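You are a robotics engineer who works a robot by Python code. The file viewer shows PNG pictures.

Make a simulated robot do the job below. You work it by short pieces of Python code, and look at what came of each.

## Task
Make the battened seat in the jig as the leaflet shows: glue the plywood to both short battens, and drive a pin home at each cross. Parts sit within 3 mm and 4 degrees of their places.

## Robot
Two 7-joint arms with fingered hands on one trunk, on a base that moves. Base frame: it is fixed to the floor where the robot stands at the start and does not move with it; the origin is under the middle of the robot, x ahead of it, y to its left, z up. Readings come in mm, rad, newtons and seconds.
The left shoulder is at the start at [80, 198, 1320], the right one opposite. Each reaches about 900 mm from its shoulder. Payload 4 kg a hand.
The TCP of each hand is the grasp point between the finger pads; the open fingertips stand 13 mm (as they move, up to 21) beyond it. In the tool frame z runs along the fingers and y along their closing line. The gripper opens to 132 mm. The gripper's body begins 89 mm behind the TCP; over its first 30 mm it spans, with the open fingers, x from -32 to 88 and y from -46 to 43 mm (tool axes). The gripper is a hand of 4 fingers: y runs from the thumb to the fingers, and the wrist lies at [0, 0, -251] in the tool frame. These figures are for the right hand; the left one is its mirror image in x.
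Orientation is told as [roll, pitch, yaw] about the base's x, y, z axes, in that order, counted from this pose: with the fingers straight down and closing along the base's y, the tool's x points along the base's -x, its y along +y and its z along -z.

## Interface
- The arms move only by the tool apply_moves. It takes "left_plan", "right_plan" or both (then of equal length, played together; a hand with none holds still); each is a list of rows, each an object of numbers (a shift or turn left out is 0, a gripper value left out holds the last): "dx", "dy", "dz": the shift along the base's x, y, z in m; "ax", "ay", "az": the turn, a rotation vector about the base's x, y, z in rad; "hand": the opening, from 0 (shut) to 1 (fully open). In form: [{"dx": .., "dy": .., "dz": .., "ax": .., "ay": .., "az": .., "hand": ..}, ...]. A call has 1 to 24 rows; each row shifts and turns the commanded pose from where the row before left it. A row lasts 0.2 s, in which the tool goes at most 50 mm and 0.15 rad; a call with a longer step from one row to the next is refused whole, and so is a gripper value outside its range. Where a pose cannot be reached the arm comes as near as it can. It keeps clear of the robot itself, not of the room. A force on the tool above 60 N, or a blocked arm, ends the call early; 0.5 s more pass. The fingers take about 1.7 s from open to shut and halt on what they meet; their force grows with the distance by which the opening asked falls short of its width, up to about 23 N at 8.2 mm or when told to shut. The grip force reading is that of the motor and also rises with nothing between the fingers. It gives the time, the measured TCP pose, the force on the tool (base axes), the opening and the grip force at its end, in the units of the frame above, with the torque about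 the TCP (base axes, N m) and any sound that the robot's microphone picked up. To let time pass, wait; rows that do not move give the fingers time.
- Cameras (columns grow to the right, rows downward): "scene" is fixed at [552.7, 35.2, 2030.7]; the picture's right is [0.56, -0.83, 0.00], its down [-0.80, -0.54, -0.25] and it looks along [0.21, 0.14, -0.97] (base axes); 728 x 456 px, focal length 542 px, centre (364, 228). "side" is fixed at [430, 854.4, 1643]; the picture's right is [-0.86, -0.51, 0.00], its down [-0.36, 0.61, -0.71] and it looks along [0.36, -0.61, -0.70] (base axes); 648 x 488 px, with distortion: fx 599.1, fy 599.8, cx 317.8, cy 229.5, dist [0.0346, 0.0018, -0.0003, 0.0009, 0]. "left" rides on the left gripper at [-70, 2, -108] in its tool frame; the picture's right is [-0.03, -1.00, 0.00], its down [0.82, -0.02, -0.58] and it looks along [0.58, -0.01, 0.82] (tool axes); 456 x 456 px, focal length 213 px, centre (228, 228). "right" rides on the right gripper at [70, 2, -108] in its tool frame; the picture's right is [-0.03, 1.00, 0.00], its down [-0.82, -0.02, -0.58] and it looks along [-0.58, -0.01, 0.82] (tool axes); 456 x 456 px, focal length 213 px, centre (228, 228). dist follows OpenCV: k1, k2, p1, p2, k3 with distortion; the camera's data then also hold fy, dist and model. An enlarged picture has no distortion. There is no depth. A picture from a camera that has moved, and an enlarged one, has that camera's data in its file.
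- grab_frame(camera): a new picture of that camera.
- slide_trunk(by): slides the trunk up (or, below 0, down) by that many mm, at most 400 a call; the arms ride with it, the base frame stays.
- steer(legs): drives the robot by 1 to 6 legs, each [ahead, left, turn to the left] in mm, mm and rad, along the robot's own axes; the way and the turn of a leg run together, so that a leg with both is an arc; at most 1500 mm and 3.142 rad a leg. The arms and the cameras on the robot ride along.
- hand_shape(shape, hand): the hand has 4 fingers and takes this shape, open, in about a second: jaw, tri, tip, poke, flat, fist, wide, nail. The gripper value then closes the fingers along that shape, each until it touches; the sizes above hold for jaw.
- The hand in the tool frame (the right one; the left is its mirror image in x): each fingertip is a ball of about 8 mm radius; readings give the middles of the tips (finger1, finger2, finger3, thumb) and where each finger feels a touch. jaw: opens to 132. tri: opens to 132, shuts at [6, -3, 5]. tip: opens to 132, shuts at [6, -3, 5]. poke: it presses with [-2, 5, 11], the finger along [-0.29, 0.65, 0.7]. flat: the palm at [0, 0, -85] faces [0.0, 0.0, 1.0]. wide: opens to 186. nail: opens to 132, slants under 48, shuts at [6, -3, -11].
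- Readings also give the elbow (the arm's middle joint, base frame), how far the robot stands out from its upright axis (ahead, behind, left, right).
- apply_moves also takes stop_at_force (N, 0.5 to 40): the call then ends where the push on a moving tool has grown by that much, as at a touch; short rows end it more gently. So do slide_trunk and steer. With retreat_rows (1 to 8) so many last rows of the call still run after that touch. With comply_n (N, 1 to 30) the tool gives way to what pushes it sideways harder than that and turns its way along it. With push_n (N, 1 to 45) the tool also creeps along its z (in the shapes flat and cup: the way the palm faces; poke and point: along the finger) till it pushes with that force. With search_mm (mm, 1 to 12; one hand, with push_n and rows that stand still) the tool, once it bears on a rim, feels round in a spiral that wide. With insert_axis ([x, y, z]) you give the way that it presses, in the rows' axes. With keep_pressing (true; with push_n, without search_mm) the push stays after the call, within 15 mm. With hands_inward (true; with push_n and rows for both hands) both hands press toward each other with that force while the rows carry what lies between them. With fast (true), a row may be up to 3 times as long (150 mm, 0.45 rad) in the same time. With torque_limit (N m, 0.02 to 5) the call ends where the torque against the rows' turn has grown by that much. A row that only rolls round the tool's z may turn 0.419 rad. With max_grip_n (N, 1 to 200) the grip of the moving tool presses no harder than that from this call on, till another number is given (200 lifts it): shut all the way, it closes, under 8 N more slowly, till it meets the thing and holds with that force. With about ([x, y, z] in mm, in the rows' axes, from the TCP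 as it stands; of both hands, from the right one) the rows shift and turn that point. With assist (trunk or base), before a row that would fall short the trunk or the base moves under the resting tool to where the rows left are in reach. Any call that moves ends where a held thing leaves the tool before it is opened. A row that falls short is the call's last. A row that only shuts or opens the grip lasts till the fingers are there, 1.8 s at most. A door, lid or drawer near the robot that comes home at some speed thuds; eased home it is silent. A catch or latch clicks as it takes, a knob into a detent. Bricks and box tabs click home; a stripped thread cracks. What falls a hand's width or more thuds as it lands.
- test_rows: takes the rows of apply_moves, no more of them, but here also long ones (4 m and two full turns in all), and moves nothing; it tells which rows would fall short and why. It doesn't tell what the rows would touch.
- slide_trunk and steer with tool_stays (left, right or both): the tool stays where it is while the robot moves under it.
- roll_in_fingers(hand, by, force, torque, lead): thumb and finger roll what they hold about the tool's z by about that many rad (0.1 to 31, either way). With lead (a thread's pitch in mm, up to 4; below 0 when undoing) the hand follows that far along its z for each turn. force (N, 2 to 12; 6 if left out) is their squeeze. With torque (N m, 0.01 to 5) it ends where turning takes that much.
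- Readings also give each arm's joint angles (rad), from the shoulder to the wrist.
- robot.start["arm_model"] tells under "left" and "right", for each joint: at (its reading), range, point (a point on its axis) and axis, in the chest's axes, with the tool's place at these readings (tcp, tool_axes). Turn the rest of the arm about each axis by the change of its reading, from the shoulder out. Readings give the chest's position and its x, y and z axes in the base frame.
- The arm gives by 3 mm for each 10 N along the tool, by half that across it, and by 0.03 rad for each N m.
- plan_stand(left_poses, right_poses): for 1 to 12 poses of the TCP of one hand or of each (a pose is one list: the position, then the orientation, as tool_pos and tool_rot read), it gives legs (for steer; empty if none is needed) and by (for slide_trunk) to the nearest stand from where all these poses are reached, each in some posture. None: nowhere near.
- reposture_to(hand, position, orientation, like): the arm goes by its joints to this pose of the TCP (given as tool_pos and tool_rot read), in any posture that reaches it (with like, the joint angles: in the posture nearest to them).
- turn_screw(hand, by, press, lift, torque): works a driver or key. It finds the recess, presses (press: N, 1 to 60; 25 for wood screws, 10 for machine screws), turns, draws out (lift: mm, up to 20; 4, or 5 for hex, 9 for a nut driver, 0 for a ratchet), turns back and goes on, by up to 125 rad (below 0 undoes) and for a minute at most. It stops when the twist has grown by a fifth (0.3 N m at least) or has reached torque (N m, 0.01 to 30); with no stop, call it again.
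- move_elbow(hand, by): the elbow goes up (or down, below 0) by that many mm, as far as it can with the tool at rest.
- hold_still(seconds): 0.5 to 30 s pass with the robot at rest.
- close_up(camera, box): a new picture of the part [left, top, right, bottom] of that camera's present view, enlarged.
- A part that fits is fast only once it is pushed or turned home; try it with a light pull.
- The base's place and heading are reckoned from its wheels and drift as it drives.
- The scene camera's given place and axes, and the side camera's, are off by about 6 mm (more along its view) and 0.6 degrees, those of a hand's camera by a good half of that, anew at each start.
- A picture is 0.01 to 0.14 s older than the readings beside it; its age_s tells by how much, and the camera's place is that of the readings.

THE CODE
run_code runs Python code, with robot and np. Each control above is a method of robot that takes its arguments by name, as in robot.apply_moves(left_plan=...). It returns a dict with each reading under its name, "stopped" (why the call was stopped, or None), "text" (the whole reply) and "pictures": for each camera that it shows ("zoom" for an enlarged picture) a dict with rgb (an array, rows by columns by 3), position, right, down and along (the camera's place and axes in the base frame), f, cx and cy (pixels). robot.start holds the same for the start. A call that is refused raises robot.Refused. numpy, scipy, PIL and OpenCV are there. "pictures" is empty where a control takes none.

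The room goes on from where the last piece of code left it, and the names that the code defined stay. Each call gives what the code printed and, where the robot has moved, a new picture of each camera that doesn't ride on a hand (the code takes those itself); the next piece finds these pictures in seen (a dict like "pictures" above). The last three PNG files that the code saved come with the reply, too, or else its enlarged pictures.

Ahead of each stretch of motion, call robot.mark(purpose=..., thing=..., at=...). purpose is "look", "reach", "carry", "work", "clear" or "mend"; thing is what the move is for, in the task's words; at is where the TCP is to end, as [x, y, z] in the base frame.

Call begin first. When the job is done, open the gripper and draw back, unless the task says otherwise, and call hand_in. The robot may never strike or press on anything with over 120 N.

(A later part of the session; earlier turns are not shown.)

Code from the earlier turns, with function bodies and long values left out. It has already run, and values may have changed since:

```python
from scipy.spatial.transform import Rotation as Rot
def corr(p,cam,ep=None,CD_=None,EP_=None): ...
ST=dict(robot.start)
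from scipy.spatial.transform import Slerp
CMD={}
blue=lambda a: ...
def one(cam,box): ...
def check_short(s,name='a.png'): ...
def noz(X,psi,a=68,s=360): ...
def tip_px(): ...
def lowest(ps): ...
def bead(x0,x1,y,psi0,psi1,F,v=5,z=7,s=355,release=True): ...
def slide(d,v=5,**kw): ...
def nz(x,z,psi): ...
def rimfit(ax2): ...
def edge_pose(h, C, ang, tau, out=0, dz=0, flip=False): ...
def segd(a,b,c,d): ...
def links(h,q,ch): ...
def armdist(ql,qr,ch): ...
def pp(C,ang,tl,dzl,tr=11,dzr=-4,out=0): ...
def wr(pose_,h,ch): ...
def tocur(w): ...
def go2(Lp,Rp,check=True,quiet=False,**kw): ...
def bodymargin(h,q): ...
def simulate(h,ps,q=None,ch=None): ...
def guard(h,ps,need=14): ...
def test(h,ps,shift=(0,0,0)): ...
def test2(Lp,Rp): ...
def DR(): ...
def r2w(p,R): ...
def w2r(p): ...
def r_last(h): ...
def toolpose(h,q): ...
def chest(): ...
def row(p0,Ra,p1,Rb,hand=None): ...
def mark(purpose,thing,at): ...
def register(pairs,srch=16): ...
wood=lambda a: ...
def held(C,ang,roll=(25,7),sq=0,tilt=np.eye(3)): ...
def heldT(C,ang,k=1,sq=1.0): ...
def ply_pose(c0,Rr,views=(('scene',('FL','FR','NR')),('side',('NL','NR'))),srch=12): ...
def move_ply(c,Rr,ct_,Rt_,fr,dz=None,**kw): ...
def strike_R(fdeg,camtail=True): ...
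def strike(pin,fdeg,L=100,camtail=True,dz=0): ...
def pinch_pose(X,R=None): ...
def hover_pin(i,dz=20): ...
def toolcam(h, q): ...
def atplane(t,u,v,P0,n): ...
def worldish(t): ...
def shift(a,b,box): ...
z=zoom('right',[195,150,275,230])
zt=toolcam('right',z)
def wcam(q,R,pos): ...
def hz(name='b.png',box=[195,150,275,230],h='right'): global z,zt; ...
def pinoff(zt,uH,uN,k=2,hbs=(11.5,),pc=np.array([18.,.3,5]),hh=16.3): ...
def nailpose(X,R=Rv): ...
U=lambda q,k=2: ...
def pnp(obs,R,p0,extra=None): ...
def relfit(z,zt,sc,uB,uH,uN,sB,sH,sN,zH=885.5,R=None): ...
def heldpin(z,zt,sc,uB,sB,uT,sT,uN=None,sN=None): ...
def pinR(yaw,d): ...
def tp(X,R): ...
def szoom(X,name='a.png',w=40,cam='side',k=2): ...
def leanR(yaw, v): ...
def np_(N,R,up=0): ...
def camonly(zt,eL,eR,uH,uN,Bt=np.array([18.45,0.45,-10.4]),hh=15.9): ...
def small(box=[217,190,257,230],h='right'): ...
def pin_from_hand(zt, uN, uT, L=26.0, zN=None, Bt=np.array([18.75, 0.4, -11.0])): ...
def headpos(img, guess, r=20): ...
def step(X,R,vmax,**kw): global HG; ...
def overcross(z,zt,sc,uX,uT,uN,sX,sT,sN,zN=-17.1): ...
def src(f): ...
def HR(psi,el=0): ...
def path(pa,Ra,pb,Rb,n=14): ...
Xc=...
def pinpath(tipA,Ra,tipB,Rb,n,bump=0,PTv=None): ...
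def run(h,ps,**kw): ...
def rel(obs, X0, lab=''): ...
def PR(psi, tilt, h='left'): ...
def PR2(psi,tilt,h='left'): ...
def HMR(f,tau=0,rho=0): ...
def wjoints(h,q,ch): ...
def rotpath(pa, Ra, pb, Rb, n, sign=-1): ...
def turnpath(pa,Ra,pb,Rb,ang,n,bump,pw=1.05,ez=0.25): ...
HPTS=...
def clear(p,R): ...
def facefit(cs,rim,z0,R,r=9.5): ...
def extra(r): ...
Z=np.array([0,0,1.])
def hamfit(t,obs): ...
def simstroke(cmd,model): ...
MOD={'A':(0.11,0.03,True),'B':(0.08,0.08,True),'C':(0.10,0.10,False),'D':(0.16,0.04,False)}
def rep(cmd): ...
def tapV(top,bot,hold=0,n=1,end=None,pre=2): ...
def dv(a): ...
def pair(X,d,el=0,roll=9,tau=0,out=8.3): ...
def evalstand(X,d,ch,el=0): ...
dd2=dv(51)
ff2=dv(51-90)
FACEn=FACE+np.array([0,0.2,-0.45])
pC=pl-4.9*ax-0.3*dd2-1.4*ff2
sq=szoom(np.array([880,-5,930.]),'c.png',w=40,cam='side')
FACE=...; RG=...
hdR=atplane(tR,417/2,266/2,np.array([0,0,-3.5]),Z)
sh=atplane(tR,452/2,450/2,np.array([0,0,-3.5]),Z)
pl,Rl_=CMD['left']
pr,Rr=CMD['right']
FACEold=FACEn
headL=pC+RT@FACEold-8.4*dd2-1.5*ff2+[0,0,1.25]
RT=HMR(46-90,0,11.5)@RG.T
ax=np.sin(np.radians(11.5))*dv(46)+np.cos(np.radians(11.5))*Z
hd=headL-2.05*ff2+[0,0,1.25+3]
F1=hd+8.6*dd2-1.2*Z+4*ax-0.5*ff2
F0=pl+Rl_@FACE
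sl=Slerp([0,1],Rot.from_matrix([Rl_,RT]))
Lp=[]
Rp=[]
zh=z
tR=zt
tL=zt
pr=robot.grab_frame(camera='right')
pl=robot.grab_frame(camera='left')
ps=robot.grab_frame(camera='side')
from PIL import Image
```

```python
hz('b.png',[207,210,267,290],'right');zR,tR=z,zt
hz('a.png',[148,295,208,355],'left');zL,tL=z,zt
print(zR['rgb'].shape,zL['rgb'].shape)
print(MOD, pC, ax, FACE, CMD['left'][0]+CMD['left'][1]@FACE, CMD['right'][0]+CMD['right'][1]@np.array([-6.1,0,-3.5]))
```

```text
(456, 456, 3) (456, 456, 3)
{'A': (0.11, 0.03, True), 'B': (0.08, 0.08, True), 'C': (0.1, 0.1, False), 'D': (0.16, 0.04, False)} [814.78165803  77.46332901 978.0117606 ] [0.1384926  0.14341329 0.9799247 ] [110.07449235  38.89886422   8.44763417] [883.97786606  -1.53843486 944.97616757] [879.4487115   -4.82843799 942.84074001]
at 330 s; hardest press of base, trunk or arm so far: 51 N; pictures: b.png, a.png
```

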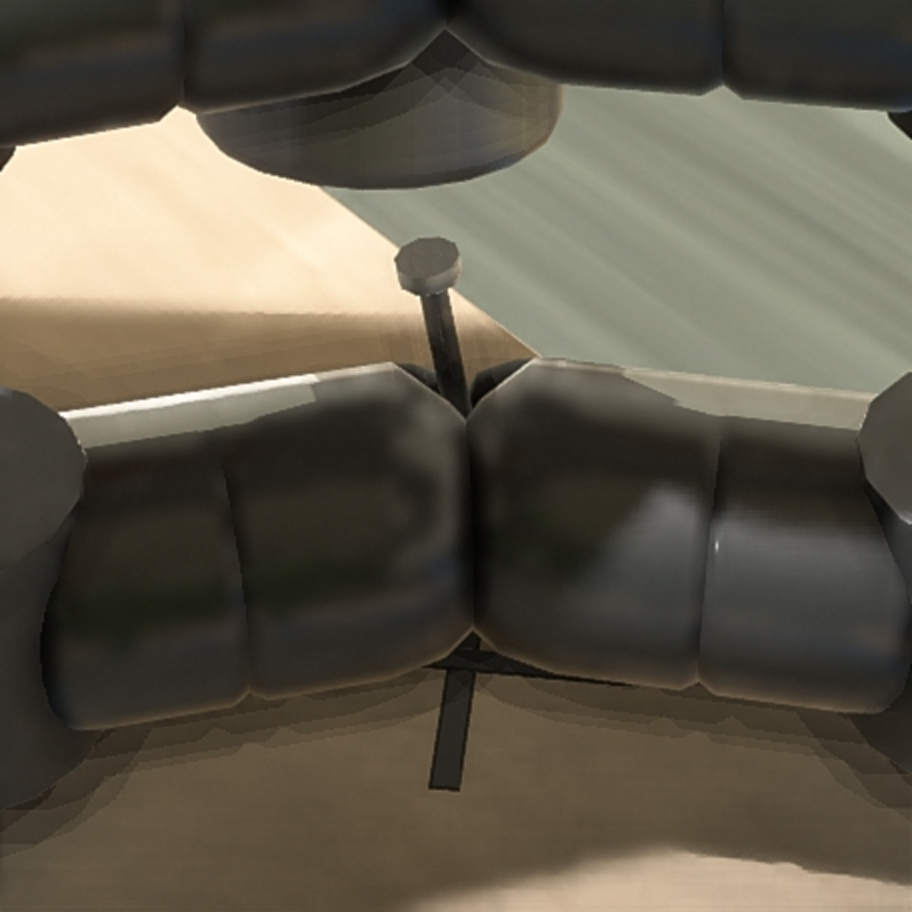

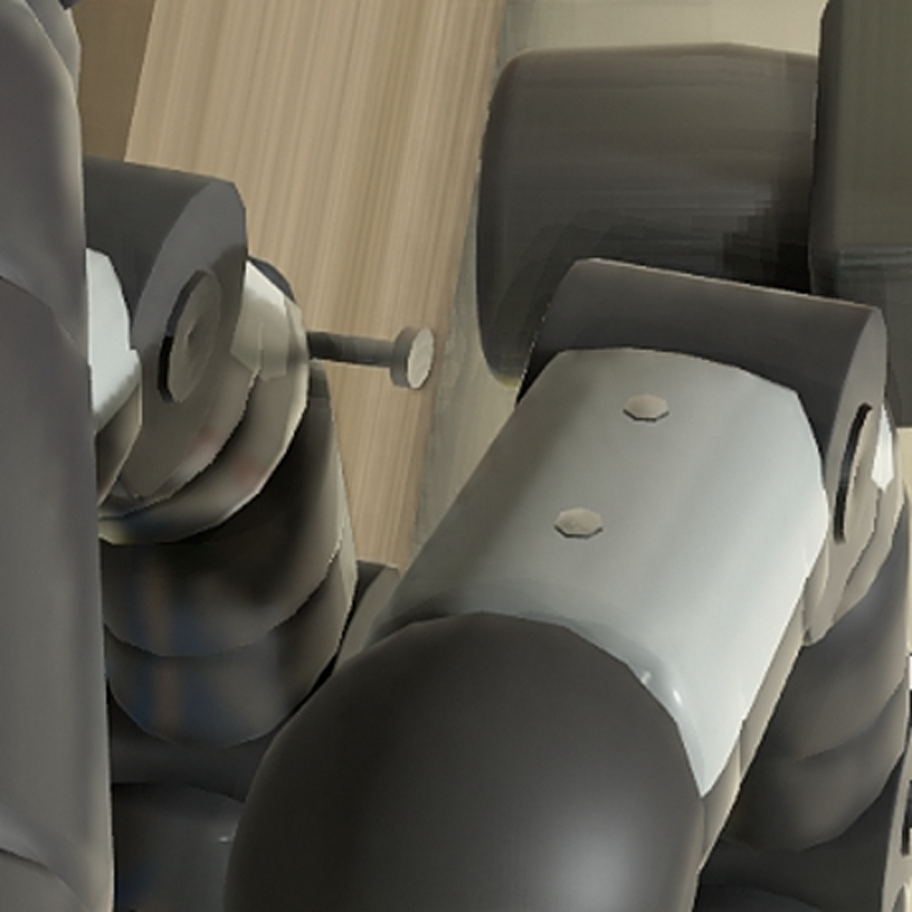

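```python
pl,RT=CMD['left']
tg=pl+2.0*ff2-3.5*ax
mark('work','pin',tg)
r=run('left',[(pl+2.0*ff2-1.0*ax,RT),(tg,RT),(tg,RT),(tg,RT),(tg,RT)])
print(r['right_mean force'],r['right_touch'])
def look():
    global zR,tR,zL,tL
    hz('b.png',[207,215,267,275],'right');zR,tR=z,zt
    hz('a.png',[148,295,208,355],'left');zL,tL=z,zt
look()
print(robot.start['arm_model']['left'])
```

```text
t 330.7 stopped: None
  left [808.9, 81.7, 981.4] [-80.6   0.8 132.5] F [-0.2, 0.1, -3.4] T [0.14, 0.16, 0.01] gap 18.4 grip 23.0 q [-0.812, 0.044, 0.335, 1.485, -0.771, -1.946, -1.215]
  >> left joints allow a turn about the tool's z of: [1.745, -4.189] | hardest press of base, trunk or arm so far: 51 N | stops so far: 2
 tips [[-17.8, 15.2, 4.8], [17.8, 15.0, 3.0], [17.6, -17.7, 4.5], [-17.5, -18.3, 6.3]] touch [[-17.3, 11.0, 4.0], [17.8, 10.4, 2.3], [18.3, -12.4, 5.2], [-18.0, -13.4, 4.9]] meanF [0.09, -0.35, -3.0]
[-0.17, 0.19, 0.27] [None, [-19.0, 0.4, -3.7], [-18.3, 0.4, -4.3], None]
{'at': [0.32132, -0.57212, 1.66487, 0.94649, 1.21388, -2.7728, 2.46301], 'range': [[-1.8675, 1.8675], [-1.15192, 2.16421], [-0.45379, 1.65806], [0.03491, 2.56563], [-2.86234, 2.86234], [-2.86234, 2.86234], [-3.00197, 3.00197]], 'point': [[76.4, 196.3, 100.6], [76.6, 196.4, 0.5], [-9.3, 167.8, -140.9], [148.1, 220.2, -185.8], [246.1, 252.8, -173.5], [421.5, 311.2, -79.3], [421.9, 311.4, -149.3]], 'axis': [[-0.0025, -0.0008, 1.0], [0.3159, -0.9488, 0.0], [0.3159, -0.9488, 0.0], [0.3159, -0.9488, 0.0], [-0.8454, -0.2815, -0.454], [-0.6767, -0.5442, 0.4958], [-0.005, -0.0018, 1.0]], 'slides': [False, False, False, False, False, False, False], 'tcp': [422.8, 311.7, -330.7], 'tool_axes': [[-1.0, 0.0003, -0.005], [0.0003, 1.0, 0.0018], [0.005, 0.0018, -1.0]], 'A': array([[-0.00249999, -0.0008    ,  0.99999656],
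       [ 0.31589775, -0.94879324,  0.        ],
       [ 0.31589775, -0.94879324,  0.        ],
       [ 0.31589775, -0.94879324,  0.        ],
       [-0.84537489, -0.28149164, -0.45398651],
       [-0.67673581, -0.5442288 ,  0.49582624],
       [-0.00499993, -0.00179997,  0.99998588]]), 'P': array([[  76.4,  196.3,  100.6],
       [  76.6,  196.4,    0.5],
       [  -9.3,  167.8, -140.9],
       [ 148.1,  220.2, -185.8],
       [ 246.1,  252.8, -173.5],
       [ 421.5,  311.2,  -79.3],
       [ 421.9,  311.4, -149.3]]), 'lo': array([-1.8675 , -1.15192, -0.45379,  0.03491, -2.86234, -2.86234, -3.00197]), 'hi': array([1.8675 , 2.16421, 1.65806, 2.56563, 2.86234, 2.86234, 3.00197]), 'R': array([[-0.99998746,  0.0002955 ,  0.0050002 ],
       [ 0.0003045 ,  0.99999834,  0.00179922],
       [-0.00499966,  0.00180072, -0.99998588]])}
at 331 s; hardest press of base, trunk or arm so far: 51 N; pictures: scene, side, b.png, a.png
```

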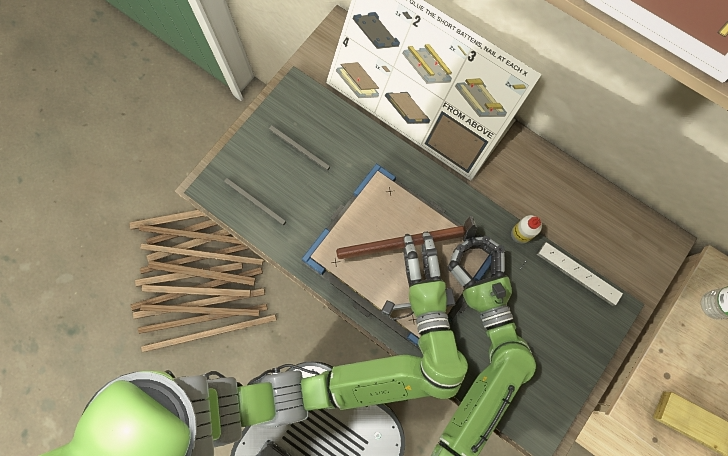

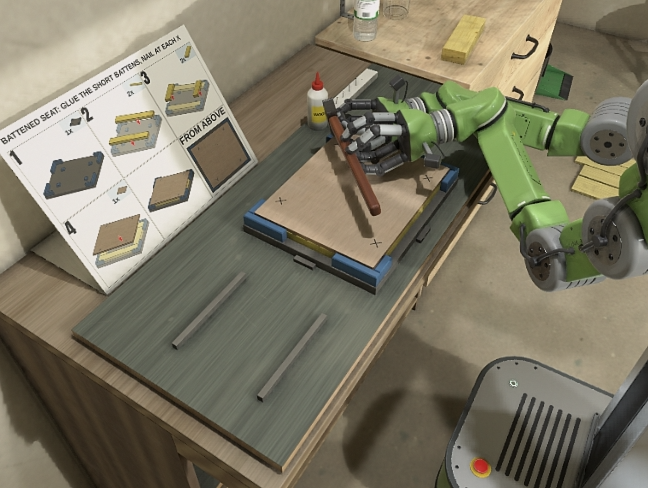

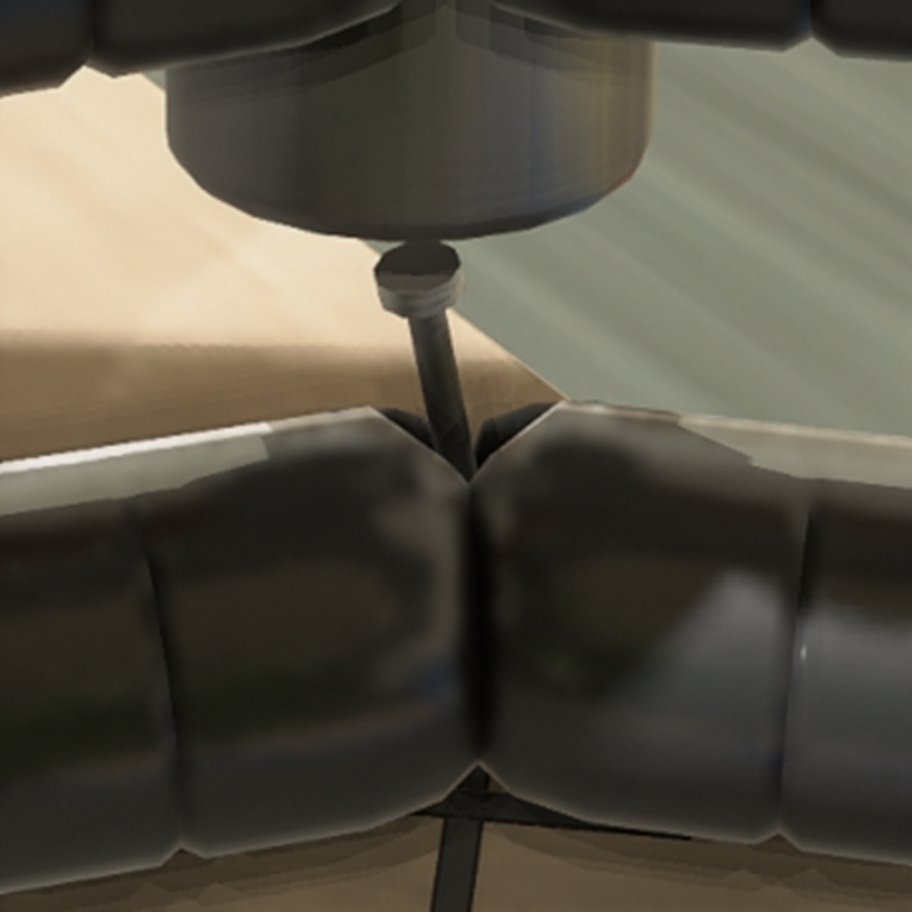

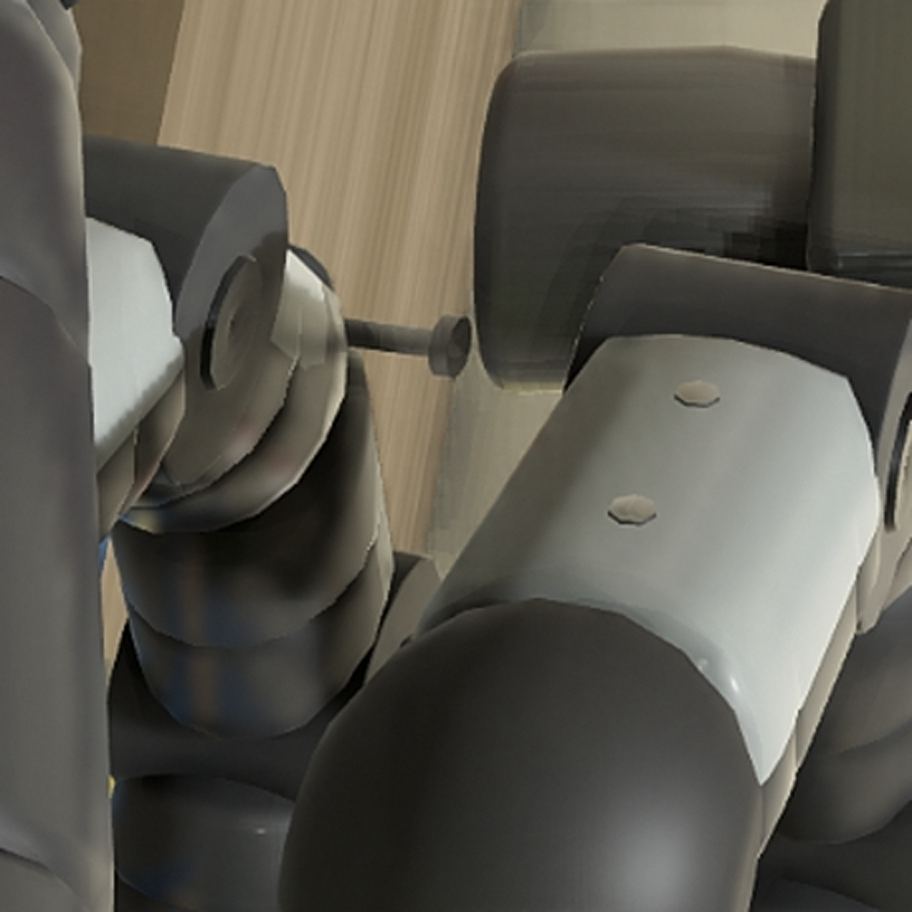

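```python
pl,RT=CMD['left']
tg=pl+1.8*ff2-6.5*ax
r=run('left',[(pl-2*ax,RT),(pl-3.5*ax+0.3*ff2,RT),(pl-5*ax+1.0*ff2,RT),(tg,RT),(tg,RT),(tg,RT),(tg,RT)])
print(r['right_mean force'],r['right_touch'])
look()
```

```text
t 332.2 stopped: None
  left [811.3, 80.7, 976.3] [-80.5   1.  132.9] F [0.7, 1.1, -0.3] T [-0.04, -0.06, 0.13] gap 18.6 grip 23.1 q [-0.813, 0.052, 0.325, 1.468, -0.771, -1.948, -1.19]
  >> left joints allow a turn about the tool's z of: [1.745, -4.189] | hardest press of base, trunk or arm so far: 51 N | stops so far: 2
 tips [[-17.8, 15.2, 4.8], [17.4, 13.8, 1.8], [18.1, -18.3, 6.5], [-17.5, -18.3, 6.3]] touch [[-19.2, 10.8, 5.5], [18.0, 10.3, 3.3], [18.6, -14.6, 4.7], [-17.8, -13.1, 5.9]] meanF [0.31, 0.91, -0.05]
[-0.57, -1.57, -2.4] [None, [-20.2, -0.1, -3.7], [-17.4, -0.1, -4.9], None]
at 332 s; hardest press of base, trunk or arm so far: 51 N; pictures: scene, side, b.png, a.png
```

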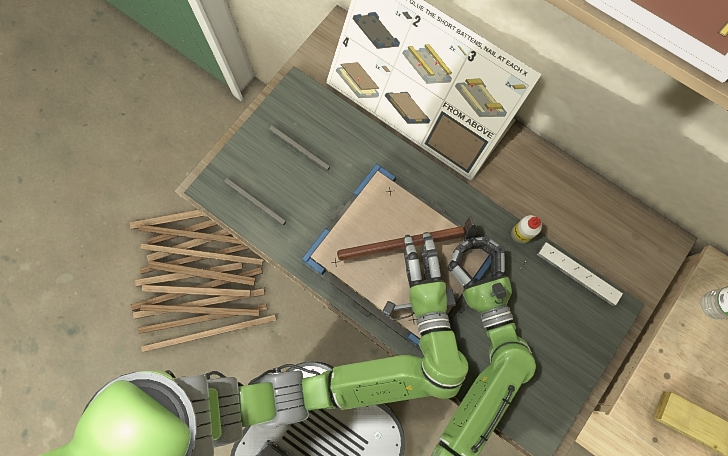

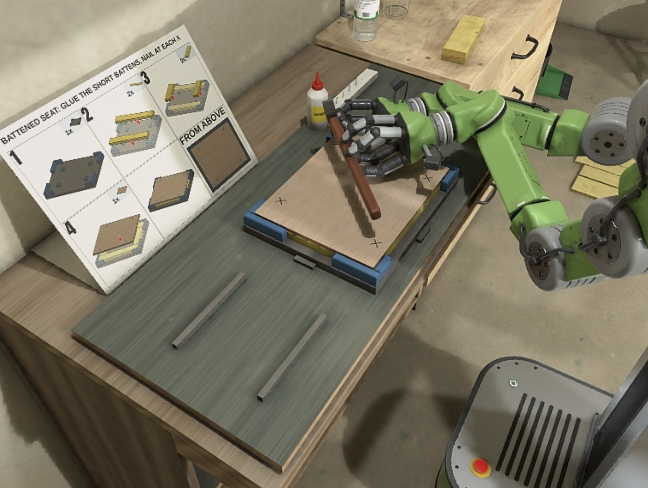

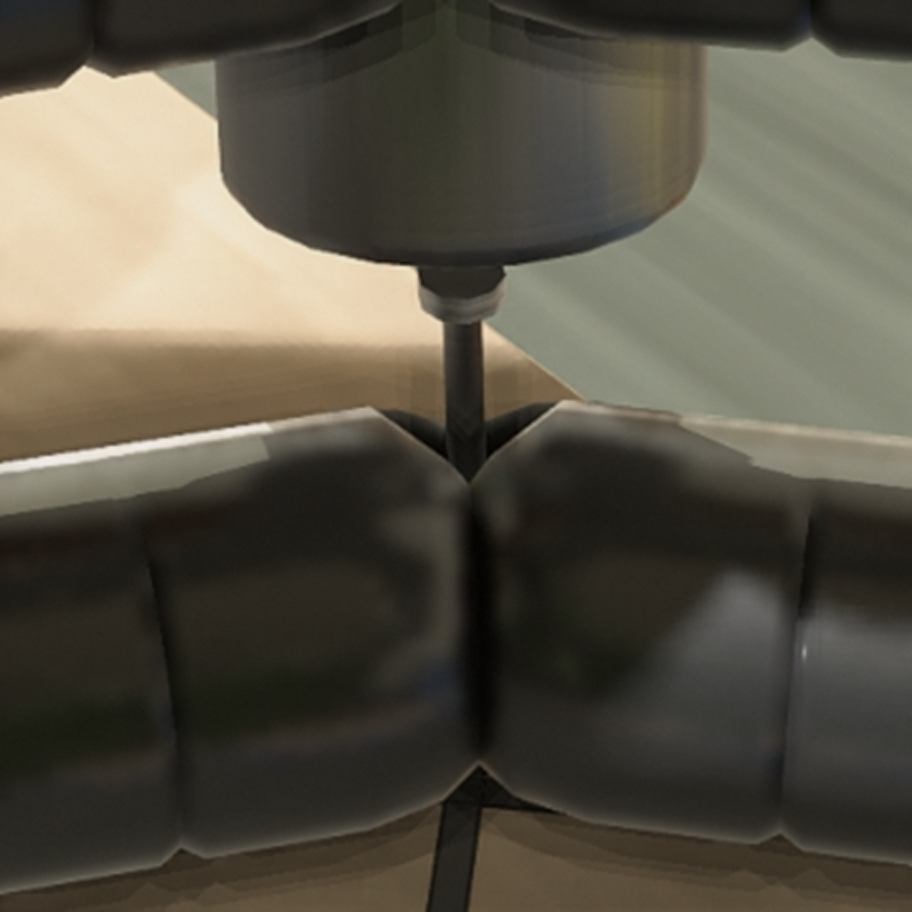

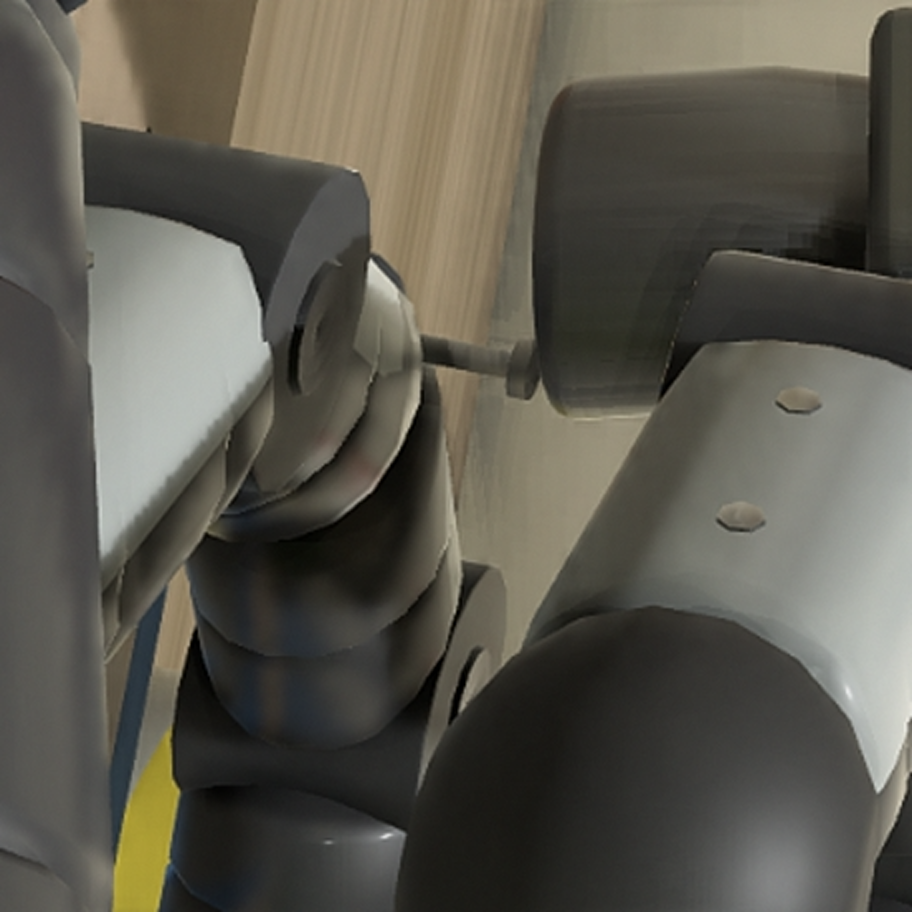

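```python
for xx in (-35,-36,-37):
    print('cross',atplane(tR,463/2,803/2,[xx,0,0],[1,0,0]).round(2))
print('head',atplane(tR,461/2,277/2,[0,0,-3.5],[0,0,1]).round(2),'shank',atplane(tR,467/2,470/2,[0,0,-3.5],[0,0,1]).round(2))
print(CMD['right'][0],r_last('right')[0],ST['right_tool_pos'])
hz('b.png',[215,245,265,295],'right')
```

```text
cross [-35.     0.44  -4.24]
cross [-36.     0.46  -3.27]
cross [-37.     0.49  -2.3 ]
head [-6.69  0.59 -3.5 ] shank [-16.54   0.76  -3.5 ]
[881.65133287  -2.10842713 948.94074001] [882.53415146  -2.90751706 948.5       ] [885.2, 0.3, 948.5]
at 332 s; hardest press of base, trunk or arm so far: 51 N; pictures: b.png
```

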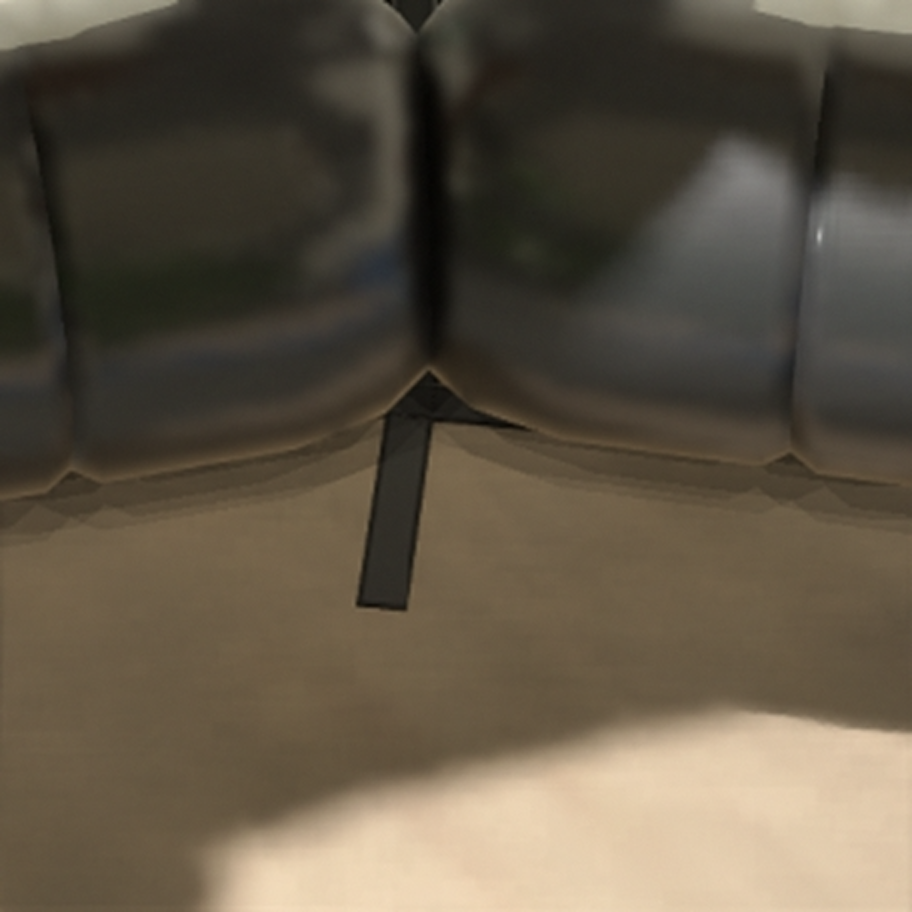

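```python
pl,RT=CMD['left'];pr_,RR=CMD['right']
mark('carry','pin',pr_-[0,0,4])
Lp=[(pl+1.0*ax,RT),(pl+2.0*ax,RT)]+[(pl+2.0*ax,RT)]*4
Rp=[(pr_-[0,0,2],RR),(pr_-[0,0,3.8],RR)]+[(pr_-[0,0,3.8],RR)]*4
r=go2(Lp,Rp,check=False)
look()
```

```text
t 333.5 stopped: None
  left [810.4, 81.8, 978.7] [-80.4   0.5 132.8] F [0.6, 0.9, -2.6] T [0.16, 0.16, 0.02] gap 18.7 grip 22.7 q [-0.812, 0.051, 0.328, 1.47, -0.771, -1.946, -1.204]
  right [885.3, 0.5, 946.4] [ 87.5  89.5 -41.6] F [0.0, -0.6, 0.0] T [0.0, 0.01, -0.01] gap 0.0 grip 5.1 q [0.024, -0.264, 0.812, 0.983, 1.888, -1.061, 0.223]
  >> left joints allow a turn about the tool's z of: [1.745, -4.189] | right joints allow a turn about the tool's z of: [3.142, -3.316] | hardest press of base, trunk or arm so far: 51 N | stops so far: 2
   left read-cmd [-1.9  3.6  3. ] meanF [-0.01, 0.39, -2.81] touch [[-17.8, 10.6, 6.1], [17.4, 10.1, 2.2], [17.7, -13.7, 4.6], [-18.1, -13.2, 5.2]]
   right read-cmd [ 1.  -0.6  1.3] meanF [0.23, -0.49, 0.08] touch [None, [-19.1, 0.1, -3.4], [-18.0, 0.2, -4.5], None]
at 334 s; hardest press of base, trunk or arm so far: 51 N; pictures: scene, side, b.png, a.png
```

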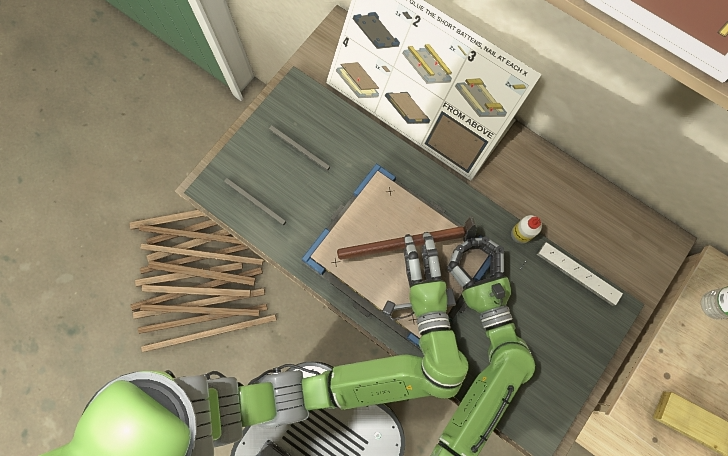

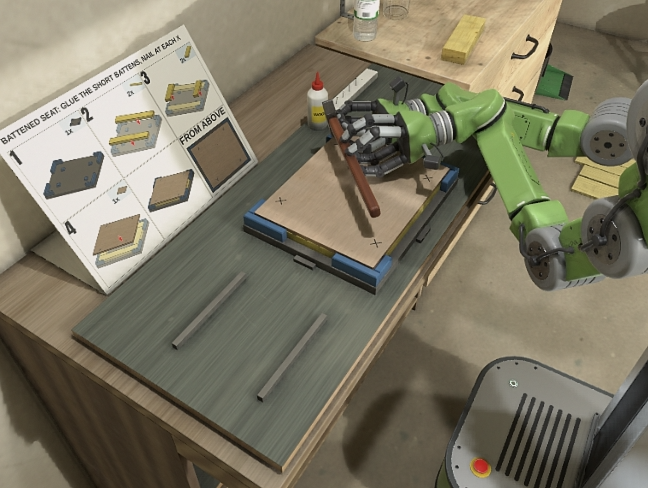

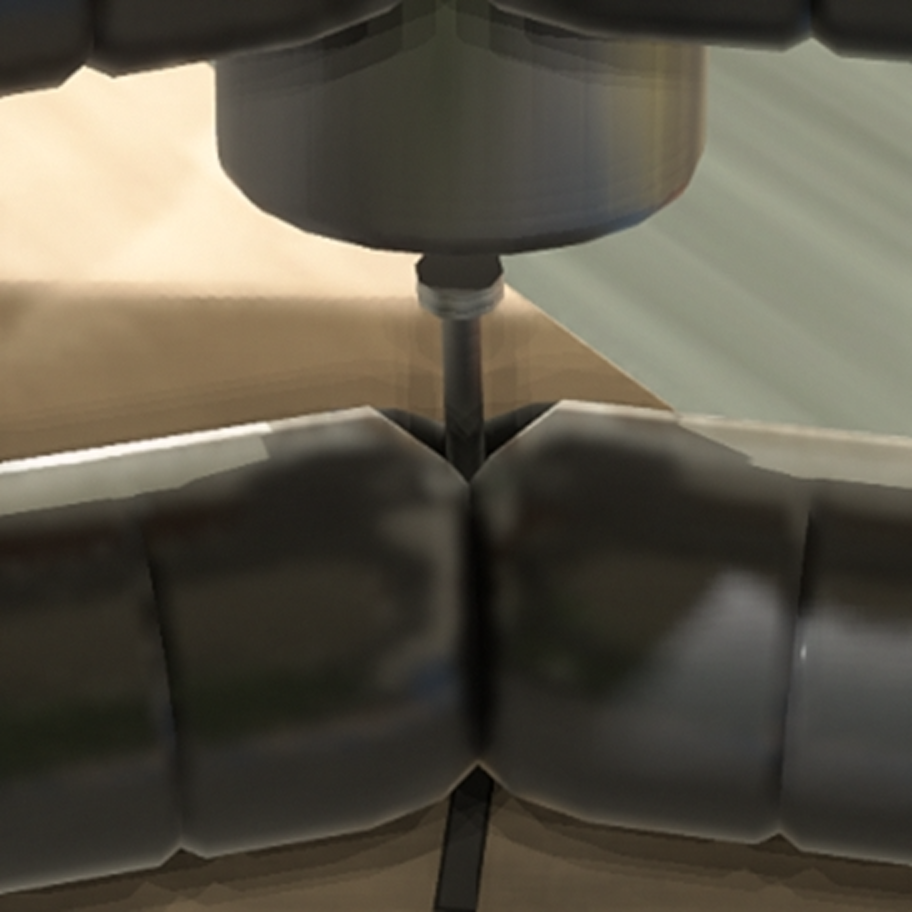

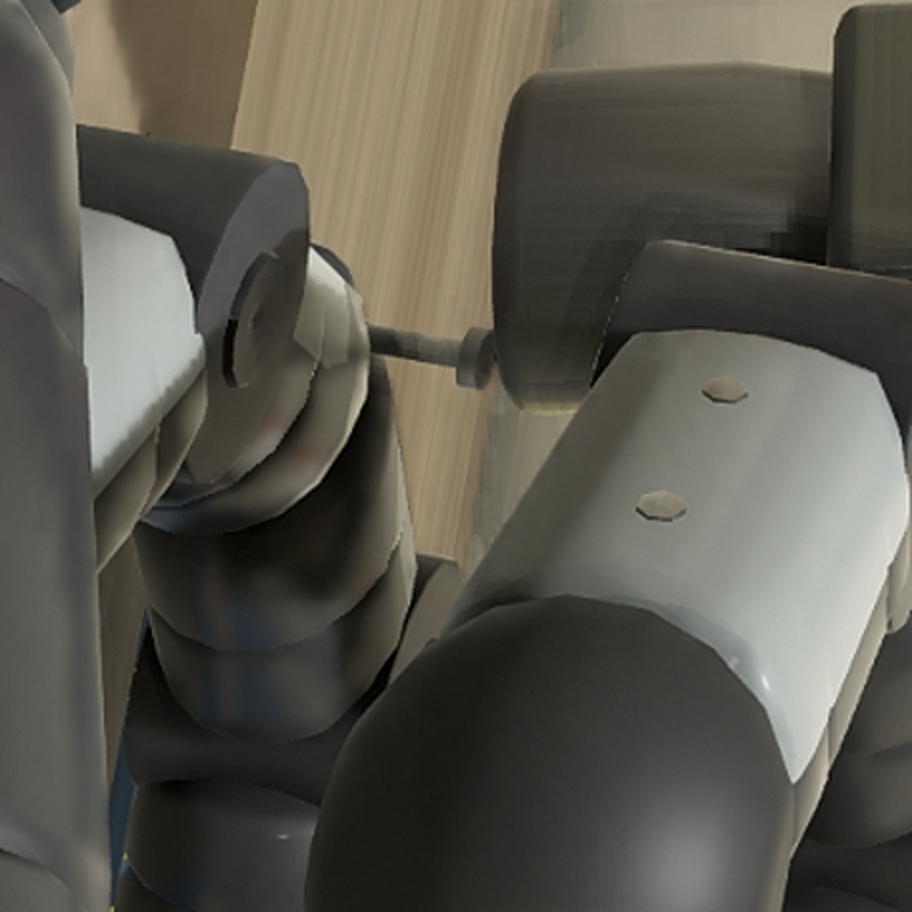

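```python
pr_,RR=CMD['right']
r=run('right',[(pr_-[0,0,2.5],RR)]*5)
print(r['left_mean force'])
look()
```

```text
t 334.6 stopped: None
  right [884.9, 0.2, 944.3] [ 89.   89.6 -40.1] F [0.1, 0.4, 1.7] T [-0.01, 0.02, 0.02] gap 0.0 grip 5.5 q [0.024, -0.258, 0.805, 0.979, 1.892, -1.063, 0.218]
  >> right joints allow a turn about the tool's z of: [3.142, -3.316] | hardest press of base, trunk or arm so far: 51 N | stops so far: 2
 tips [[18.0, 5.2, -10.3], [-18.3, 6.2, -10.5], [-18.1, -5.4, -11.0], [18.5, -6.2, -11.0]] touch [None, [-18.5, -0.4, -3.5], [-18.4, 0.0, -3.8], None] meanF [-0.64, 0.01, 2.68]
[0.49, 0.17, -2.82]
at 335 s; hardest press of base, trunk or arm so far: 51 N; pictures: scene, side, b.png, a.png
```

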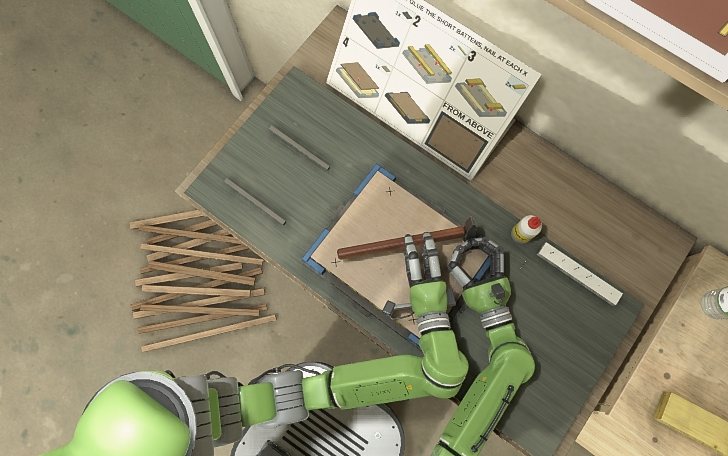

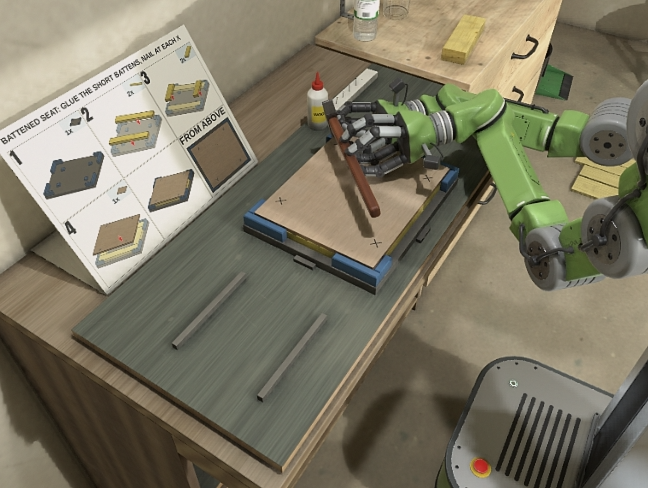

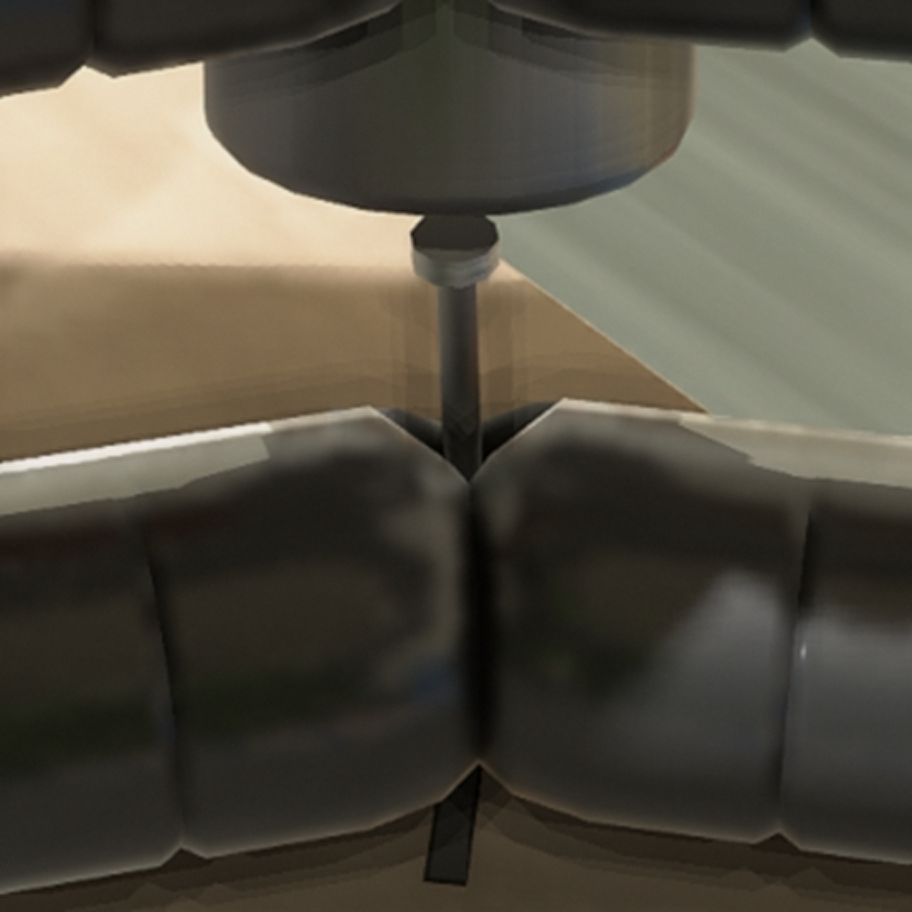

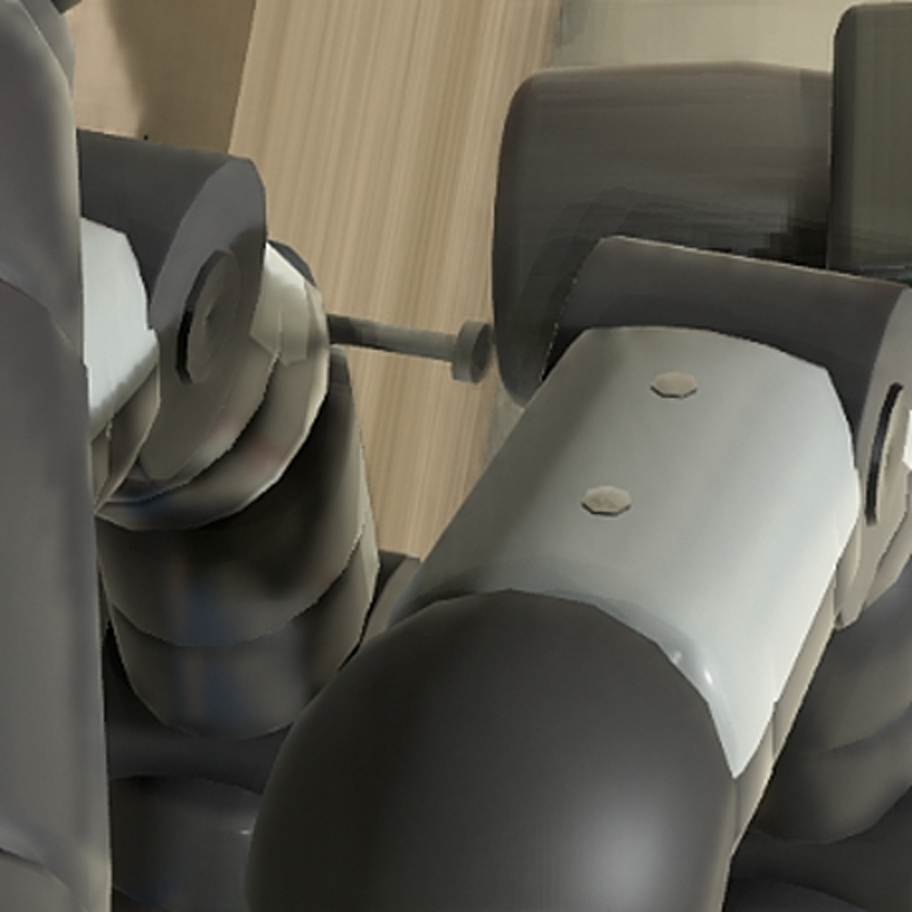

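```python
def simfull(cmd,model):
    dt=0.001;aims=[]
    for a,b in zip(cmd[:-1],cmd[1:]): aims+=[(a+b)/2,b]
    aims+=[cmd[-1]]*8
    t1,t2,interp=model
    x=y=cmd[0];prev=cmd[0];out=[]
    for a in aims:
        for i in range(100):
            u=prev+(a-prev)*(i+1)/100 if interp else a
            x+=(u-x)*dt/t1;y+=(x-y)*dt/t2;out.append(y)
        prev=a
    return np.array(out)
for c in ([28,-21,28],[28,-21,-21,28],[28,-21,-35,14,28],[28,-45,54,40],[28,-55,44,40],[28,-65,34,40],[40,-59,40],[50,-49,50],[50,-49,-20,50],[35,-64,35],[25,-50,90,60],[25,-60,90,60]):
    rep(c)
print(HPTS)
print(clear(*CMD['left']))
print(ST['left_joint angles'])
```

```text
[28, -21, 28] {'A': '-4/0.13', 'B': '-2/0.10', 'C': '0/0.00', 'D': '1/0.00'}
[28, -21, -21, 28] {'A': '-17/0.17', 'B': '-17/0.16', 'C': '-15/0.13', 'D': '-14/0.13'}
[28, -21, -35, 14, 28] {'A': '-26/0.18', 'B': '-25/0.17', 'C': '-22/0.16', 'D': '-21/0.15'}
[28, -45, 54, 40] {'A': '-17/0.28', 'B': '-15/0.26', 'C': '-10/0.24', 'D': '-10/0.24'}
[28, -55, 44, 40] {'A': '-24/0.30', 'B': '-22/0.29', 'C': '-17/0.27', 'D': '-16/0.28'}
[28, -65, 34, 40] {'A': '-31/0.33', 'B': '-29/0.31', 'C': '-24/0.30', 'D': '-23/0.32'}
[40, -59, 40] {'A': '-24/0.38', 'B': '-22/0.36', 'C': '-16/0.32', 'D': '-15/0.33'}
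[50, -49, 50] {'A': '-14/0.36', 'B': '-12/0.29', 'C': '-6/0.18', 'D': '-5/0.20'}
[50, -49, -20, 50] {'A': '-27/0.37', 'B': '-26/0.33', 'C': '-22/0.27', 'D': '-20/0.26'}
[35, -64, 35] {'A': '-29/0.37', 'B': '-27/0.36', 'C': '-21/0.33', 'D': '-20/0.34'}
[25, -50, 90, 60] {'A': '-19/0.27', 'B': '-16/0.26', 'C': '-12/0.25', 'D': '-13/0.26'}
[25, -60, 90, 60] {'A': '-25/0.30', 'B': '-22/0.29', 'C': '-17/0.28', 'D': '-18/0.29'}
{'knO': [-28, 52, -50], 'knI': [28, 52, -50], 'dkO': [-28, 42, -20], 'body': [-35, 46, -85], 'body2': [-35, 46, -138], 'box': [54, 20, -130], 'cam': [-88, 18, -120], 'wrist': [0, 55, -251], 'tail': [-157, 9, 5]}
{'knO': 18.7, 'knI': 19.3, 'dkO': 23.7, 'body': 30.3, 'body2': 38.9, 'box': 64.3, 'cam': 63.0, 'wrist': 48.9, 'tail': 50.7}
[-0.812, 0.052, 0.328, 1.468, -0.771, -1.946, -1.204]
at 335 s; hardest press of base, trunk or arm so far: 51 N; pictures: none, as the robot has not moved
```

```python
def tiltv(deg,head=46): return np.sin(np.radians(deg))*dv(head)+np.cos(np.radians(deg))*Z
def spose(s,share=0.5,tv=None):
    tv=tiltv(14.5) if tv is None else tv
    th=share*s/110.
    return (pC+(1-share)*s*tv, RT@Rot.from_rotvec([0,0,-th]).as_matrix())
def tapM(seq,share=0.5,tv=None):
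    ps=[spose(s,share,tv) for s in seq]
    r=run('left',ps,fast=True)
    print('right',r['right_mean force'],r.get('right_touch'),extra(r))
    return r
pl,RT=CMD['left'];pC=pl-1.2*ax
for s in (0,10,18,30,57,-10):
    p,R=spose(s);f=p+R@FACE-(pC+RT@FACE);print(s,'ff,dd,z',round(f@ff2,1),round(f@dd2,1),round(f[2],1),clear(p,R)['tail'],clear(p,R)['knO'])
mark('work','pin',pC)
r=tapM([15,30,30,30,-42,56,30,12,6,6,6])
look()
```

```text
0 ff,dd,z 0.0 0.0 0.0 49.5 17.5
10 ff,dd,z 1.8 1.8 9.8 47.4 21.2
18 ff,dd,z 3.1 3.3 17.7 45.6 24.2
30 ff,dd,z 4.7 5.6 29.7 43.1 28.9
57 ff,dd,z 7.2 11.0 56.8 37.8 39.9
-10 ff,dd,z -2.0 -1.8 -9.8 51.7 14.0
t 337.7 stopped: None
  left [810.6, 81.8, 978.6] [-80.4   2.2 133. ] F [0.7, 0.5, -2.1] T [0.13, 0.12, 0.13] gap 18.7 grip 23.3 q [-0.812, 0.045, 0.339, 1.468, -0.77, -1.946, -1.178]
  >> left joints allow a turn about the tool's z of: [1.745, -4.189] | hardest press of base, trunk or arm so far: 51 N | stops so far: 2
 tips [[-18.5, 15.3, 5.2], [17.7, 13.9, 1.8], [18.5, -18.7, 6.1], [-18.7, -18.5, 6.3]] touch [[-19.2, 10.7, 5.0], [18.1, 9.3, 1.8], [18.9, -14.5, 5.0], [-18.7, -13.2, 4.8]] meanF [0.64, 0.72, -2.18]
right [-0.22, -0.6, 2.17] [None, [-19.0, -0.3, -4.3], [-18.3, 0.4, -4.5], None] ['t: 337.7', 'hardest press of base, trunk or arm so far: 51 N', 'stops so far: 2']
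at 338 s; hardest press of base, trunk or arm so far: 51 N; pictures: scene, side, b.png, a.png
```

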